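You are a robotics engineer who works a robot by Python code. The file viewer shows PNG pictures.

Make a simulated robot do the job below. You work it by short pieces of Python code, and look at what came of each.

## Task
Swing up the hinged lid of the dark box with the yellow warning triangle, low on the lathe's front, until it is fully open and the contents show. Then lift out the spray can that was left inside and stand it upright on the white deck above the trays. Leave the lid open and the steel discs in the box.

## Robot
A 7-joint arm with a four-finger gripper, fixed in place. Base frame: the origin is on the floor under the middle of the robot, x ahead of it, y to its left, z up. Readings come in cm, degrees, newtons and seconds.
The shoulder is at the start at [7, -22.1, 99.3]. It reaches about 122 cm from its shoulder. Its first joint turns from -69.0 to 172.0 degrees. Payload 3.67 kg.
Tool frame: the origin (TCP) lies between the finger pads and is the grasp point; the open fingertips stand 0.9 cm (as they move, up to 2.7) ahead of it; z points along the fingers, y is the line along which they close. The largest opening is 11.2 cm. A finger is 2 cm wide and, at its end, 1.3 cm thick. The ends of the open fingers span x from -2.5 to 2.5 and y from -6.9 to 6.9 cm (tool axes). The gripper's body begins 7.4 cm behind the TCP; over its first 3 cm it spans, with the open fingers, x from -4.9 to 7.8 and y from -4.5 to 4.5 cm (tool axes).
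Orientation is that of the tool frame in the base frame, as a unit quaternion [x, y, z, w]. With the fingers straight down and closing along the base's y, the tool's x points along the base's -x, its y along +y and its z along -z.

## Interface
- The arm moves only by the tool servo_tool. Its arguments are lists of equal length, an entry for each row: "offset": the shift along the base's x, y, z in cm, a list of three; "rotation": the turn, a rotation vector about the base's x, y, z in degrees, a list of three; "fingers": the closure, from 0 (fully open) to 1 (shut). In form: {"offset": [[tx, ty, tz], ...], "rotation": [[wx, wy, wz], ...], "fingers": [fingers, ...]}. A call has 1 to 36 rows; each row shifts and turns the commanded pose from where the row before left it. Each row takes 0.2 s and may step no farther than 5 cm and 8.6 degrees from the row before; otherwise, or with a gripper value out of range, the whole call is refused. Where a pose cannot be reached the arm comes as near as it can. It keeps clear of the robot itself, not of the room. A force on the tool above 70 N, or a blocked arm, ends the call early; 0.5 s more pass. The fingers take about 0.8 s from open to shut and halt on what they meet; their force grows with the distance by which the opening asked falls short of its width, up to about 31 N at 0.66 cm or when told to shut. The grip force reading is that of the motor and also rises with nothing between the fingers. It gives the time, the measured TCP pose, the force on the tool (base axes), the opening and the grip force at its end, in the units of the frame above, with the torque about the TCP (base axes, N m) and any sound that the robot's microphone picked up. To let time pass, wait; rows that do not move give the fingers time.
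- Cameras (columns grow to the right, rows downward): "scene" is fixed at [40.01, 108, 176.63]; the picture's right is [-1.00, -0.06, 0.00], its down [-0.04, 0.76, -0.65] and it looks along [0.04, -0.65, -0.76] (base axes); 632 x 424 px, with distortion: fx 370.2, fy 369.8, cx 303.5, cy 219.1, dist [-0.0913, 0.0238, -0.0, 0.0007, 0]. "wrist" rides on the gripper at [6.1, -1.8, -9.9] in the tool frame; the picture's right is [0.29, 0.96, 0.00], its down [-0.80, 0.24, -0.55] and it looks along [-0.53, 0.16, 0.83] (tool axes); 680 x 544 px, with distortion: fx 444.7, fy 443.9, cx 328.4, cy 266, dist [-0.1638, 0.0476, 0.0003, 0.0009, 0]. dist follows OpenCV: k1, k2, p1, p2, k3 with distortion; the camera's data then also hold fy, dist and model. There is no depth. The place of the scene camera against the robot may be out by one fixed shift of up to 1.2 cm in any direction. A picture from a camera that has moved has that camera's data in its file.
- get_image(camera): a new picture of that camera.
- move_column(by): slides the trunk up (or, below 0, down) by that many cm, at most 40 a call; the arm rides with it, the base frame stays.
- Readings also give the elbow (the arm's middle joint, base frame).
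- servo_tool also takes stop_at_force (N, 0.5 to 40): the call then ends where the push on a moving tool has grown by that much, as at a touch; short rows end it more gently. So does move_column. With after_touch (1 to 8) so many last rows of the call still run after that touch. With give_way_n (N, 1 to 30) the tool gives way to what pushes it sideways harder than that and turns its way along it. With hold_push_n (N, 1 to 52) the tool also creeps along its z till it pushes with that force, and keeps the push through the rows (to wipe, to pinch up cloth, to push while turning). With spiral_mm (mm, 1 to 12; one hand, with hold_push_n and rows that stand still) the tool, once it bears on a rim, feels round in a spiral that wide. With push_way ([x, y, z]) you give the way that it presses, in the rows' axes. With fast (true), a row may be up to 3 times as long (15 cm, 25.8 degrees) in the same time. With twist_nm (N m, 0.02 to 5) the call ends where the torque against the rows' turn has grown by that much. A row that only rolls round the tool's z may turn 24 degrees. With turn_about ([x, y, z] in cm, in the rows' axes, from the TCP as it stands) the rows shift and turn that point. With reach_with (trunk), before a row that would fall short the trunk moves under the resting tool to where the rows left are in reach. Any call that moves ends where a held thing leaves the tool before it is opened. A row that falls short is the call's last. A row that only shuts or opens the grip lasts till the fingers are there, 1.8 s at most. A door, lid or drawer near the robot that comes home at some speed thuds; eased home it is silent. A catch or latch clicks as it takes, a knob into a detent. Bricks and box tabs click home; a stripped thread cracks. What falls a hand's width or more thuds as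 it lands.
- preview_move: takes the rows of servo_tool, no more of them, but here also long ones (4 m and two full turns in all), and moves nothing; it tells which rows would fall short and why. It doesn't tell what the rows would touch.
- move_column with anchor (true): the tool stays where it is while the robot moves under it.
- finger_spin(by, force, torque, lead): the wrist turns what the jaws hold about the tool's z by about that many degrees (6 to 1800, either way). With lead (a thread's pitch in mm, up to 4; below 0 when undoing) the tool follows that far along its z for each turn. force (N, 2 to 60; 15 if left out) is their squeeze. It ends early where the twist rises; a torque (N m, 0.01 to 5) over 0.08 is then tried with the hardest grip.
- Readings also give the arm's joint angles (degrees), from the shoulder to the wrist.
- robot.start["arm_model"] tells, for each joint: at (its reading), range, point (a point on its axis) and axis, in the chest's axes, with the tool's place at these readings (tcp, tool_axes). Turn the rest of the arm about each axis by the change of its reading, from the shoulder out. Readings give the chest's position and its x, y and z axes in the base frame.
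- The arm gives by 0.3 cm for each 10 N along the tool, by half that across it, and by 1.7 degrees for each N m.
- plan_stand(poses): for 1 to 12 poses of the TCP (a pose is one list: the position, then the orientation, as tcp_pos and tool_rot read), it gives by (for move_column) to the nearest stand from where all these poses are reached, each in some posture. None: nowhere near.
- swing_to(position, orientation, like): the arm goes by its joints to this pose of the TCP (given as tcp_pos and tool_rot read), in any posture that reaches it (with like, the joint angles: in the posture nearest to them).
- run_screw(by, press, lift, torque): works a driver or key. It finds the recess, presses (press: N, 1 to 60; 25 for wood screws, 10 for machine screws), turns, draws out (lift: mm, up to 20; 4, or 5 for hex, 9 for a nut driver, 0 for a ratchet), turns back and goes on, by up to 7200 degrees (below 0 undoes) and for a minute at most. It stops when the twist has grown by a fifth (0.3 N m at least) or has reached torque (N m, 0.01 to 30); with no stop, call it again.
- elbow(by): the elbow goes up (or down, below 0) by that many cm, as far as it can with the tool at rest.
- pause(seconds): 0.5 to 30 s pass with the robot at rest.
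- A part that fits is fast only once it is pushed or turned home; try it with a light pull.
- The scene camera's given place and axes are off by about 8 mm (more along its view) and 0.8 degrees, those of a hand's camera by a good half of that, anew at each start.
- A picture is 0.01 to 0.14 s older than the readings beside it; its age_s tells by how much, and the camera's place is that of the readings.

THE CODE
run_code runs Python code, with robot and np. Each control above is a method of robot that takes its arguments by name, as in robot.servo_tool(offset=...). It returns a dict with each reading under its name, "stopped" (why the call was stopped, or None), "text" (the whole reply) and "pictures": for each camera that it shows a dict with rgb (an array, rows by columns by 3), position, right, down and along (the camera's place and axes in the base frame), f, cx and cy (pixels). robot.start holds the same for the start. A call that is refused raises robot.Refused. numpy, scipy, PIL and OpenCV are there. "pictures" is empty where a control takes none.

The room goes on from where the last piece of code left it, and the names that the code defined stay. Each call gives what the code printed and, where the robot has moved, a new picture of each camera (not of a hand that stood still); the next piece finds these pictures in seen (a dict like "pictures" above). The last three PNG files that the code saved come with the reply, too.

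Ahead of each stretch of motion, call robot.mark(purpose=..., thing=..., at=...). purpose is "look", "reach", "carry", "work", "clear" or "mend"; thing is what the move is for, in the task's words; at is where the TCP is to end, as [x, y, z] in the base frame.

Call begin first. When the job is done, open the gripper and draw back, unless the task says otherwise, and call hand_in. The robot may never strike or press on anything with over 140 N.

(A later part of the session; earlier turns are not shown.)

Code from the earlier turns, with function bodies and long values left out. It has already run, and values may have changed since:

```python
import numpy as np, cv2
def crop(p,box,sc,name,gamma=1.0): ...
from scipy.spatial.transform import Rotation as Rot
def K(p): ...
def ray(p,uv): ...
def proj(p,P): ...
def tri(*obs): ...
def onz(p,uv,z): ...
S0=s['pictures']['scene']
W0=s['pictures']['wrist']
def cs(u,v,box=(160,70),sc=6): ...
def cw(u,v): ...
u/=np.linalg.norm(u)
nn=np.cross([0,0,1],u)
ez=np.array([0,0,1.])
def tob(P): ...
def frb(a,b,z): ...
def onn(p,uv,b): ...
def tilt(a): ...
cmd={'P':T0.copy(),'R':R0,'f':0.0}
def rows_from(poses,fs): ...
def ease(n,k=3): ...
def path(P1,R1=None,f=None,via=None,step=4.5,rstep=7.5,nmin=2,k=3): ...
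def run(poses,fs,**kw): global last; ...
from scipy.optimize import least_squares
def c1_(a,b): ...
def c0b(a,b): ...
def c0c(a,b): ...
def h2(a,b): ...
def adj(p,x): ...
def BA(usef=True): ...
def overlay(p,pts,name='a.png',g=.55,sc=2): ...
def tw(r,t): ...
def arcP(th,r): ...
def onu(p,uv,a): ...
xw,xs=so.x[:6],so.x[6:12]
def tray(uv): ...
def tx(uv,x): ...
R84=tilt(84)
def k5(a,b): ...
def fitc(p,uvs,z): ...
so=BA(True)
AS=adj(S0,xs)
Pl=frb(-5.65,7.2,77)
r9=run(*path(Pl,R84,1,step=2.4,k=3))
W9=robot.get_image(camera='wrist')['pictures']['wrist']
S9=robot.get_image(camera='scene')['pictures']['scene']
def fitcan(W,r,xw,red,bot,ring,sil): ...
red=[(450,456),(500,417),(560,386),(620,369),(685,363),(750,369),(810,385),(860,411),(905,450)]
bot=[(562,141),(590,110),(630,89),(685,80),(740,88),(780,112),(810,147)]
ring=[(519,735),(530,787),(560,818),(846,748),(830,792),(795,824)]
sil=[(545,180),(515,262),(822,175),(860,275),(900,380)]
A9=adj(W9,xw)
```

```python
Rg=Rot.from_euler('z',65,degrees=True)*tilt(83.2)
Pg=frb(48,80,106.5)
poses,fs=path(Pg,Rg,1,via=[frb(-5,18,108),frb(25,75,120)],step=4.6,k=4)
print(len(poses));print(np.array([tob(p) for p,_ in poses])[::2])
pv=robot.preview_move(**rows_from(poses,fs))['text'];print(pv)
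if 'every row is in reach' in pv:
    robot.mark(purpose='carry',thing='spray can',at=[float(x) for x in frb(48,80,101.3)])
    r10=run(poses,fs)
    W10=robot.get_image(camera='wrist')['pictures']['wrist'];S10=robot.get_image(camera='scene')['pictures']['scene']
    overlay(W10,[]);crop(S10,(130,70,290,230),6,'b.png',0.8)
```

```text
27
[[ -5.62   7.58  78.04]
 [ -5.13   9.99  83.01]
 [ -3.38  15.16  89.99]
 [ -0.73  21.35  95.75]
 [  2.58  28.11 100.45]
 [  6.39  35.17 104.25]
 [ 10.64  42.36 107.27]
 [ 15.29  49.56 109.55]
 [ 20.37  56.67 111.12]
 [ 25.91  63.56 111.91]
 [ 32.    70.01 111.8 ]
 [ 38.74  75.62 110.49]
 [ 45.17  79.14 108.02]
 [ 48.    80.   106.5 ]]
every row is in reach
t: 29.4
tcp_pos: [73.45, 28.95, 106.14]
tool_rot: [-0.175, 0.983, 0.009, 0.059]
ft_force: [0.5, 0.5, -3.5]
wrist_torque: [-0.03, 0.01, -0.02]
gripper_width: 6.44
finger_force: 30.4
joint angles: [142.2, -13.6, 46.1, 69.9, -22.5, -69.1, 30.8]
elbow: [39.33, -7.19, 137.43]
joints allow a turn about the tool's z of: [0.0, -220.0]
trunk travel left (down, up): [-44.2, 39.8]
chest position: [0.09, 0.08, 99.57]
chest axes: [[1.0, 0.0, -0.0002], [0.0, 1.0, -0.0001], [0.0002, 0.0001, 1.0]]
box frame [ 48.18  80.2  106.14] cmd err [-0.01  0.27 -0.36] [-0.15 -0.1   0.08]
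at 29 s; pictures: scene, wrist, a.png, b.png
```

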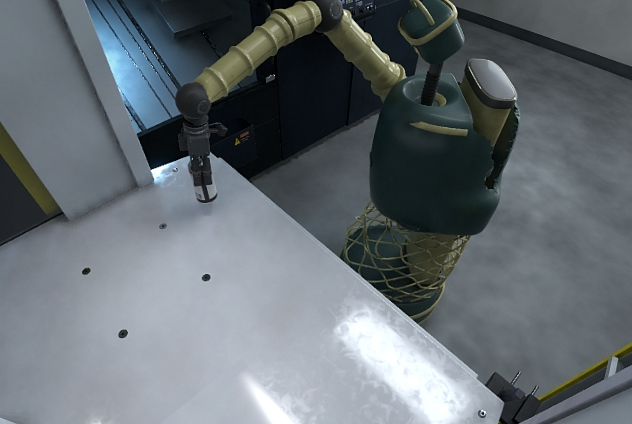

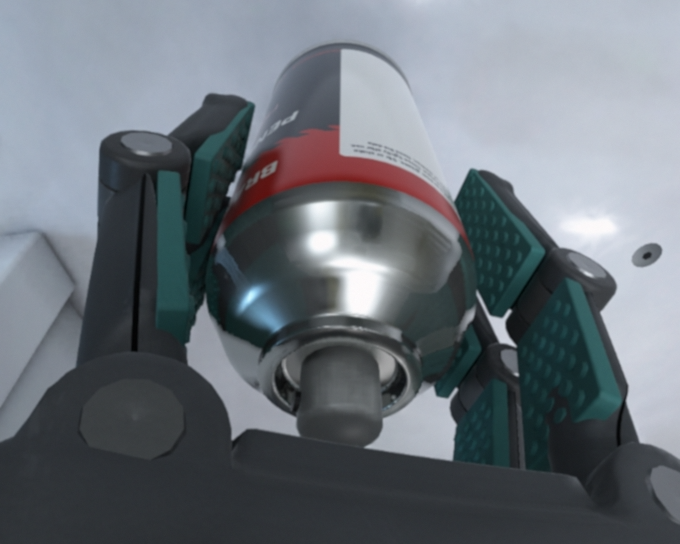

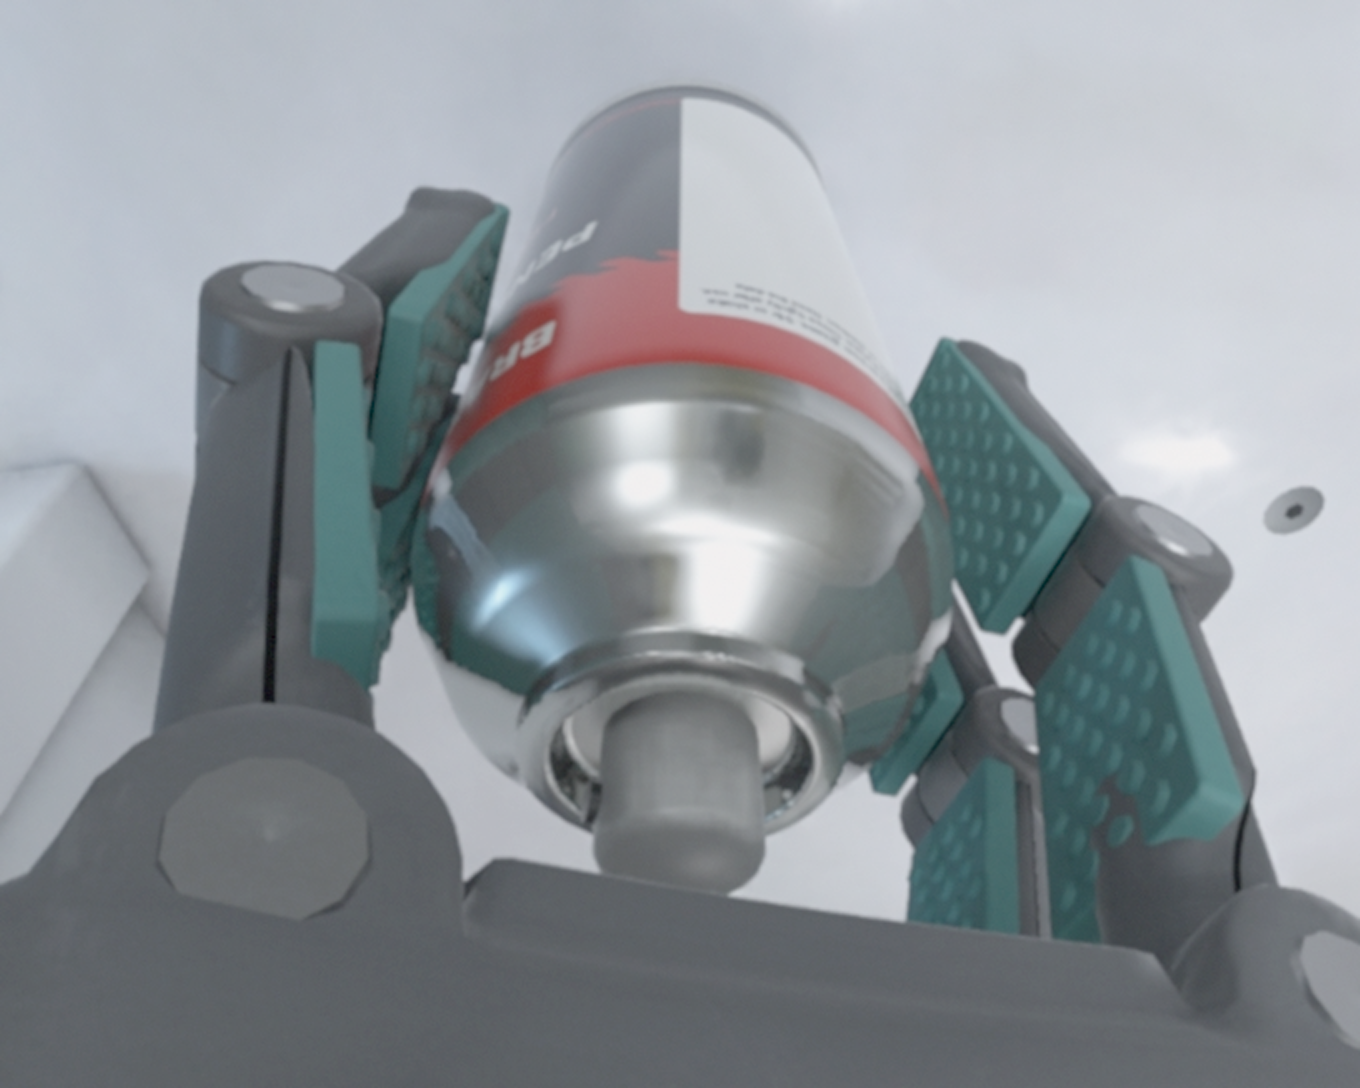

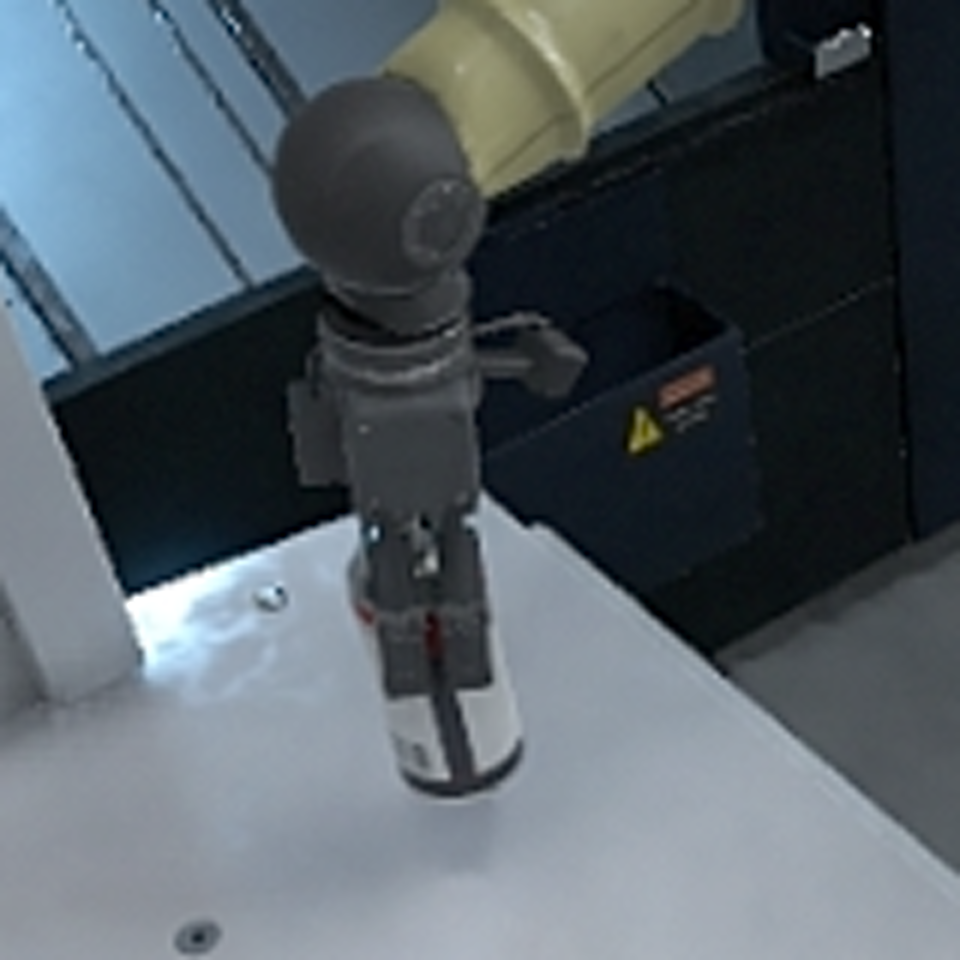

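```python
A10=adj(W10,xw)
X,e=tri((AS,(206,277.3)),(A10,h2(1294,510)));print(tob(X),e)
X2,e=tri((AS,(138,187.5)),(A10,h2(148,578)));print(tob(X2),e)
P=frb(48,80,98.5)
robot.mark(purpose='carry',thing='spray can',at=[float(x) for x in frb(48,80,101.3)])
zs=np.r_[np.arange(106,102.9,-.5),np.arange(102.7,98.4,-.3)]
r11=run([(frb(48,80,z),Rg) for z in zs],[1]*len(zs),stop_at_force=4)
W11=robot.get_image(camera='wrist')['pictures']['wrist'];S11=robot.get_image(camera='scene')['pictures']['scene']
crop(S11,(130,70,290,230),6,'b.png',0.8)
```

```text
[ 63.67 101.62  89.92] [0.0, 0.0]
[61.97 55.5  90.08] [0.05, 0.05]
t: 32.9
tcp_pos: [73.55, 28.61, 100.93]
tool_rot: [-0.175, 0.983, 0.01, 0.058]
ft_force: [0.0, -0.5, -1.8]
wrist_torque: [0.03, 0.03, 0.0]
gripper_width: 6.44
finger_force: 30.0
joint angles: [140.8, -14.2, 44.4, 73.5, -22.9, -63.9, 31.4]
elbow: [40.66, -7.2, 136.52]
joints allow a turn about the tool's z of: [0.0, -220.0]
trunk travel left (down, up): [-44.3, 39.7]
chest position: [0.1, 0.07, 99.55]
chest axes: [[1.0, 0.0, -0.0004], [0.0, 1.0, 0.0], [0.0004, 0.0, 1.0]]
stopped in row 15: the force on the tool changed by as much as was asked; the commanded pose now lies on the row's line, as far along as the tool got
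box frame [ 48.01  79.89 100.93] cmd err [ 0.09 -0.07  2.43] [-0.05  0.04  0.09]
at 33 s; pictures: scene, wrist, b.png
```

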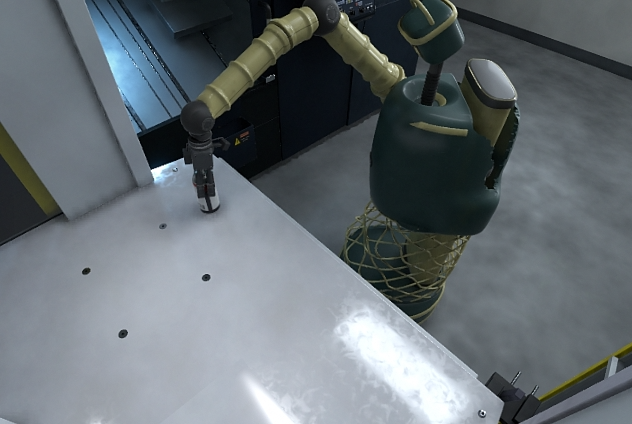

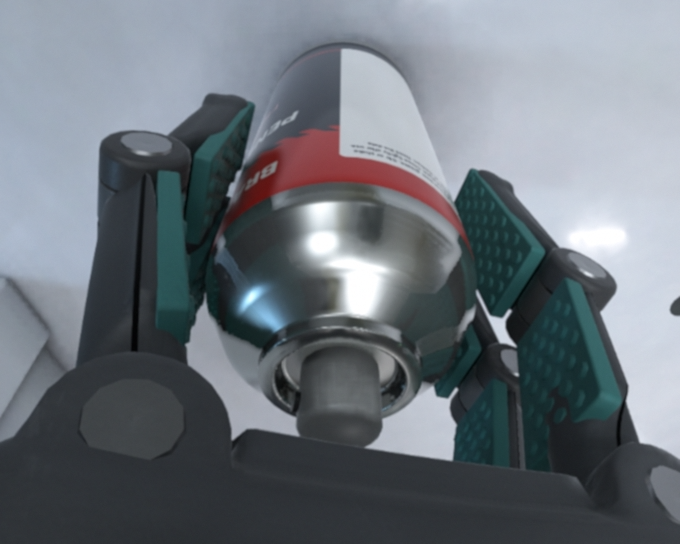

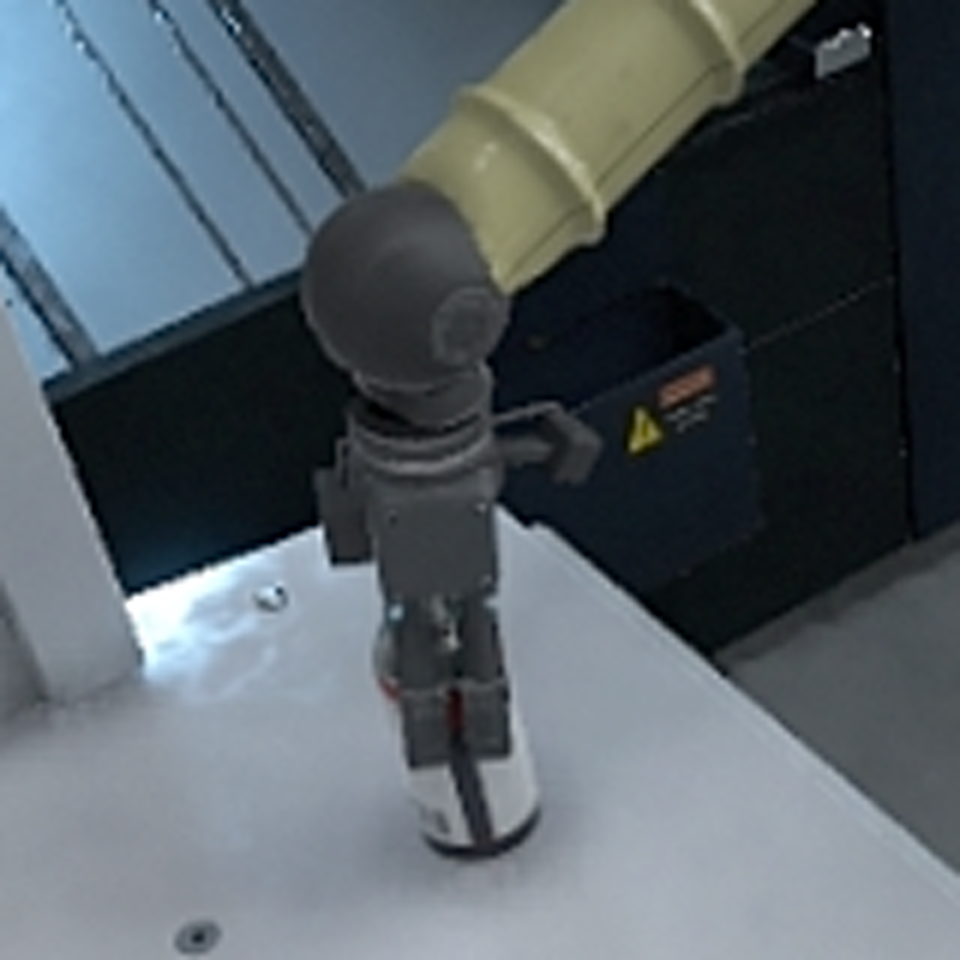

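```python
P0=cmd['P'].copy();Rc=cmd['R'];back=Rc.apply([1,0,0]);back[2]=0;back/=np.linalg.norm(back)
Pe=P0+16*back+15*ez
robot.mark(purpose='clear',thing='spray can',at=[float(x) for x in Pe])
poses,fs=path(Pe,Rc,0,via=[P0+13*ez],step=3,k=3)
run([(P0,Rc)]*4,[0.42,0.33,0.2,0.1])
r12=run(poses,[0]*len(poses))
W12=robot.get_image(camera='wrist')['pictures']['wrist'];S12=robot.get_image(camera='scene')['pictures']['scene']
crop(S12,(150,70,310,230),6,'b.png',0.55)
```

```text
t: 34.2
tcp_pos: [73.54, 28.59, 100.96]
tool_rot: [-0.175, 0.983, 0.01, 0.058]
ft_force: [-0.2, -0.5, -0.1]
mean force: [-0.09, -0.12, -0.09]
wrist_torque: [-0.02, 0.03, 0.0]
gripper_width: 10.07
finger_force: 0.1
joint angles: [140.8, -14.1, 44.4, 73.5, -22.8, -63.9, 31.4]
elbow: [40.66, -7.2, 136.52]
joints allow a turn about the tool's z of: [0.0, -220.0]
trunk travel left (down, up): [-44.3, 39.7]
chest position: [0.09, 0.07, 99.56]
chest axes: [[1.0, 0.0, -0.0002], [0.0, 1.0, 0.0], [0.0002, 0.0, 1.0]]
box frame [ 47.99  79.88 100.96] cmd err [-0.01 -0.02  0.03] [0. 0. 0.]
t: 36.9
tcp_pos: [58.38, 23.03, 116.12]
tool_rot: [-0.175, 0.983, 0.01, 0.059]
ft_force: [-0.5, -0.1, 0.1]
wrist_torque: [0.01, 0.01, 0.04]
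gripper_width: 11.21
finger_force: 0.0
joint angles: [159.2, -4.1, 51.4, 89.0, -18.1, -69.5, 35.0]
elbow: [27.41, -15.66, 146.95]
joints allow a turn about the tool's z of: [60.0, -240.0]
trunk travel left (down, up): [-44.3, 39.7]
chest position: [0.1, 0.05, 99.6]
chest axes: [[1.0, 0.0, -0.0003], [0.0, 1.0, 0.0003], [0.0003, -0.0003, 1.0]]
box frame [ 33.35  86.7  116.12] cmd err [-0.15 -0.06  0.19] [ 0.02 -0.11 -0.  ]
at 37 s; pictures: scene, wrist, b.png
```

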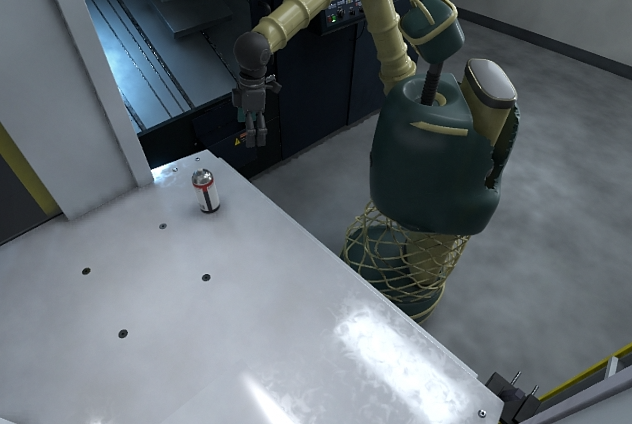

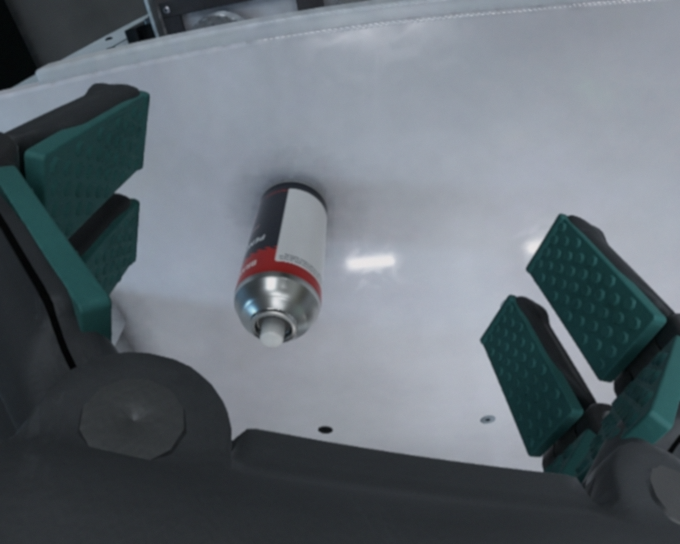

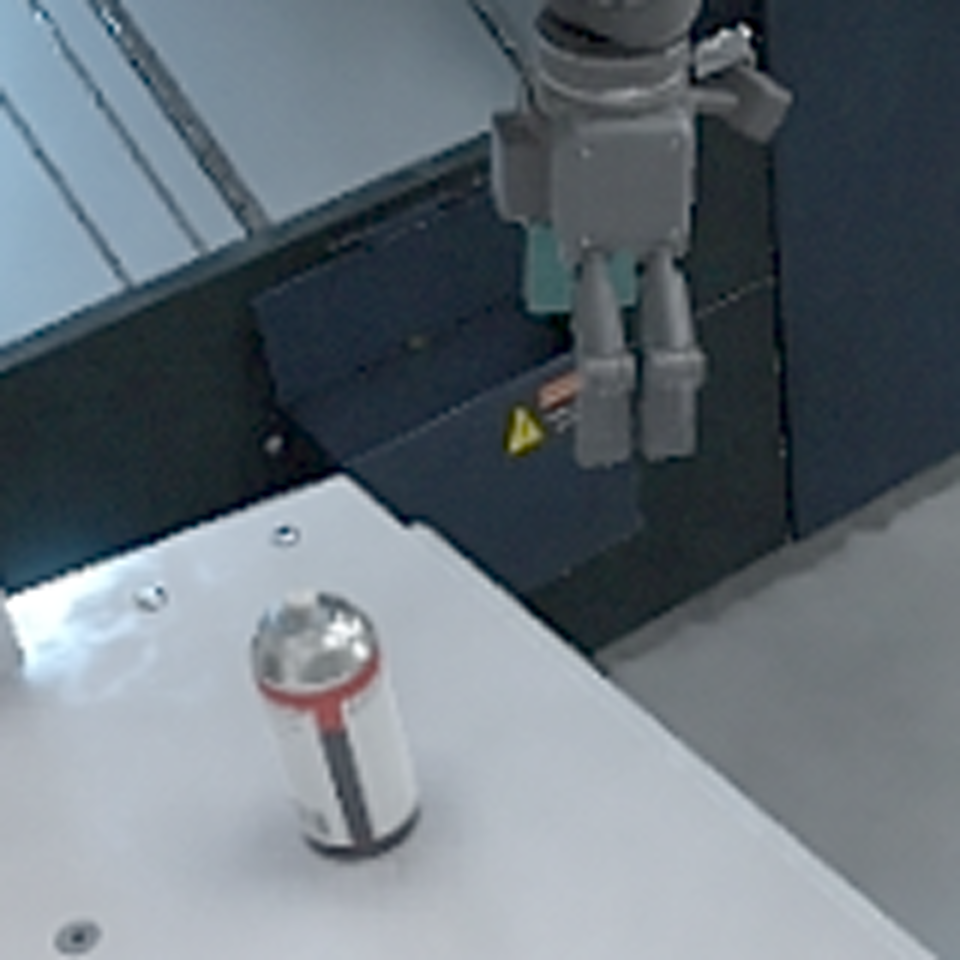

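Request:
hand_in()

```text
Handed in.
```

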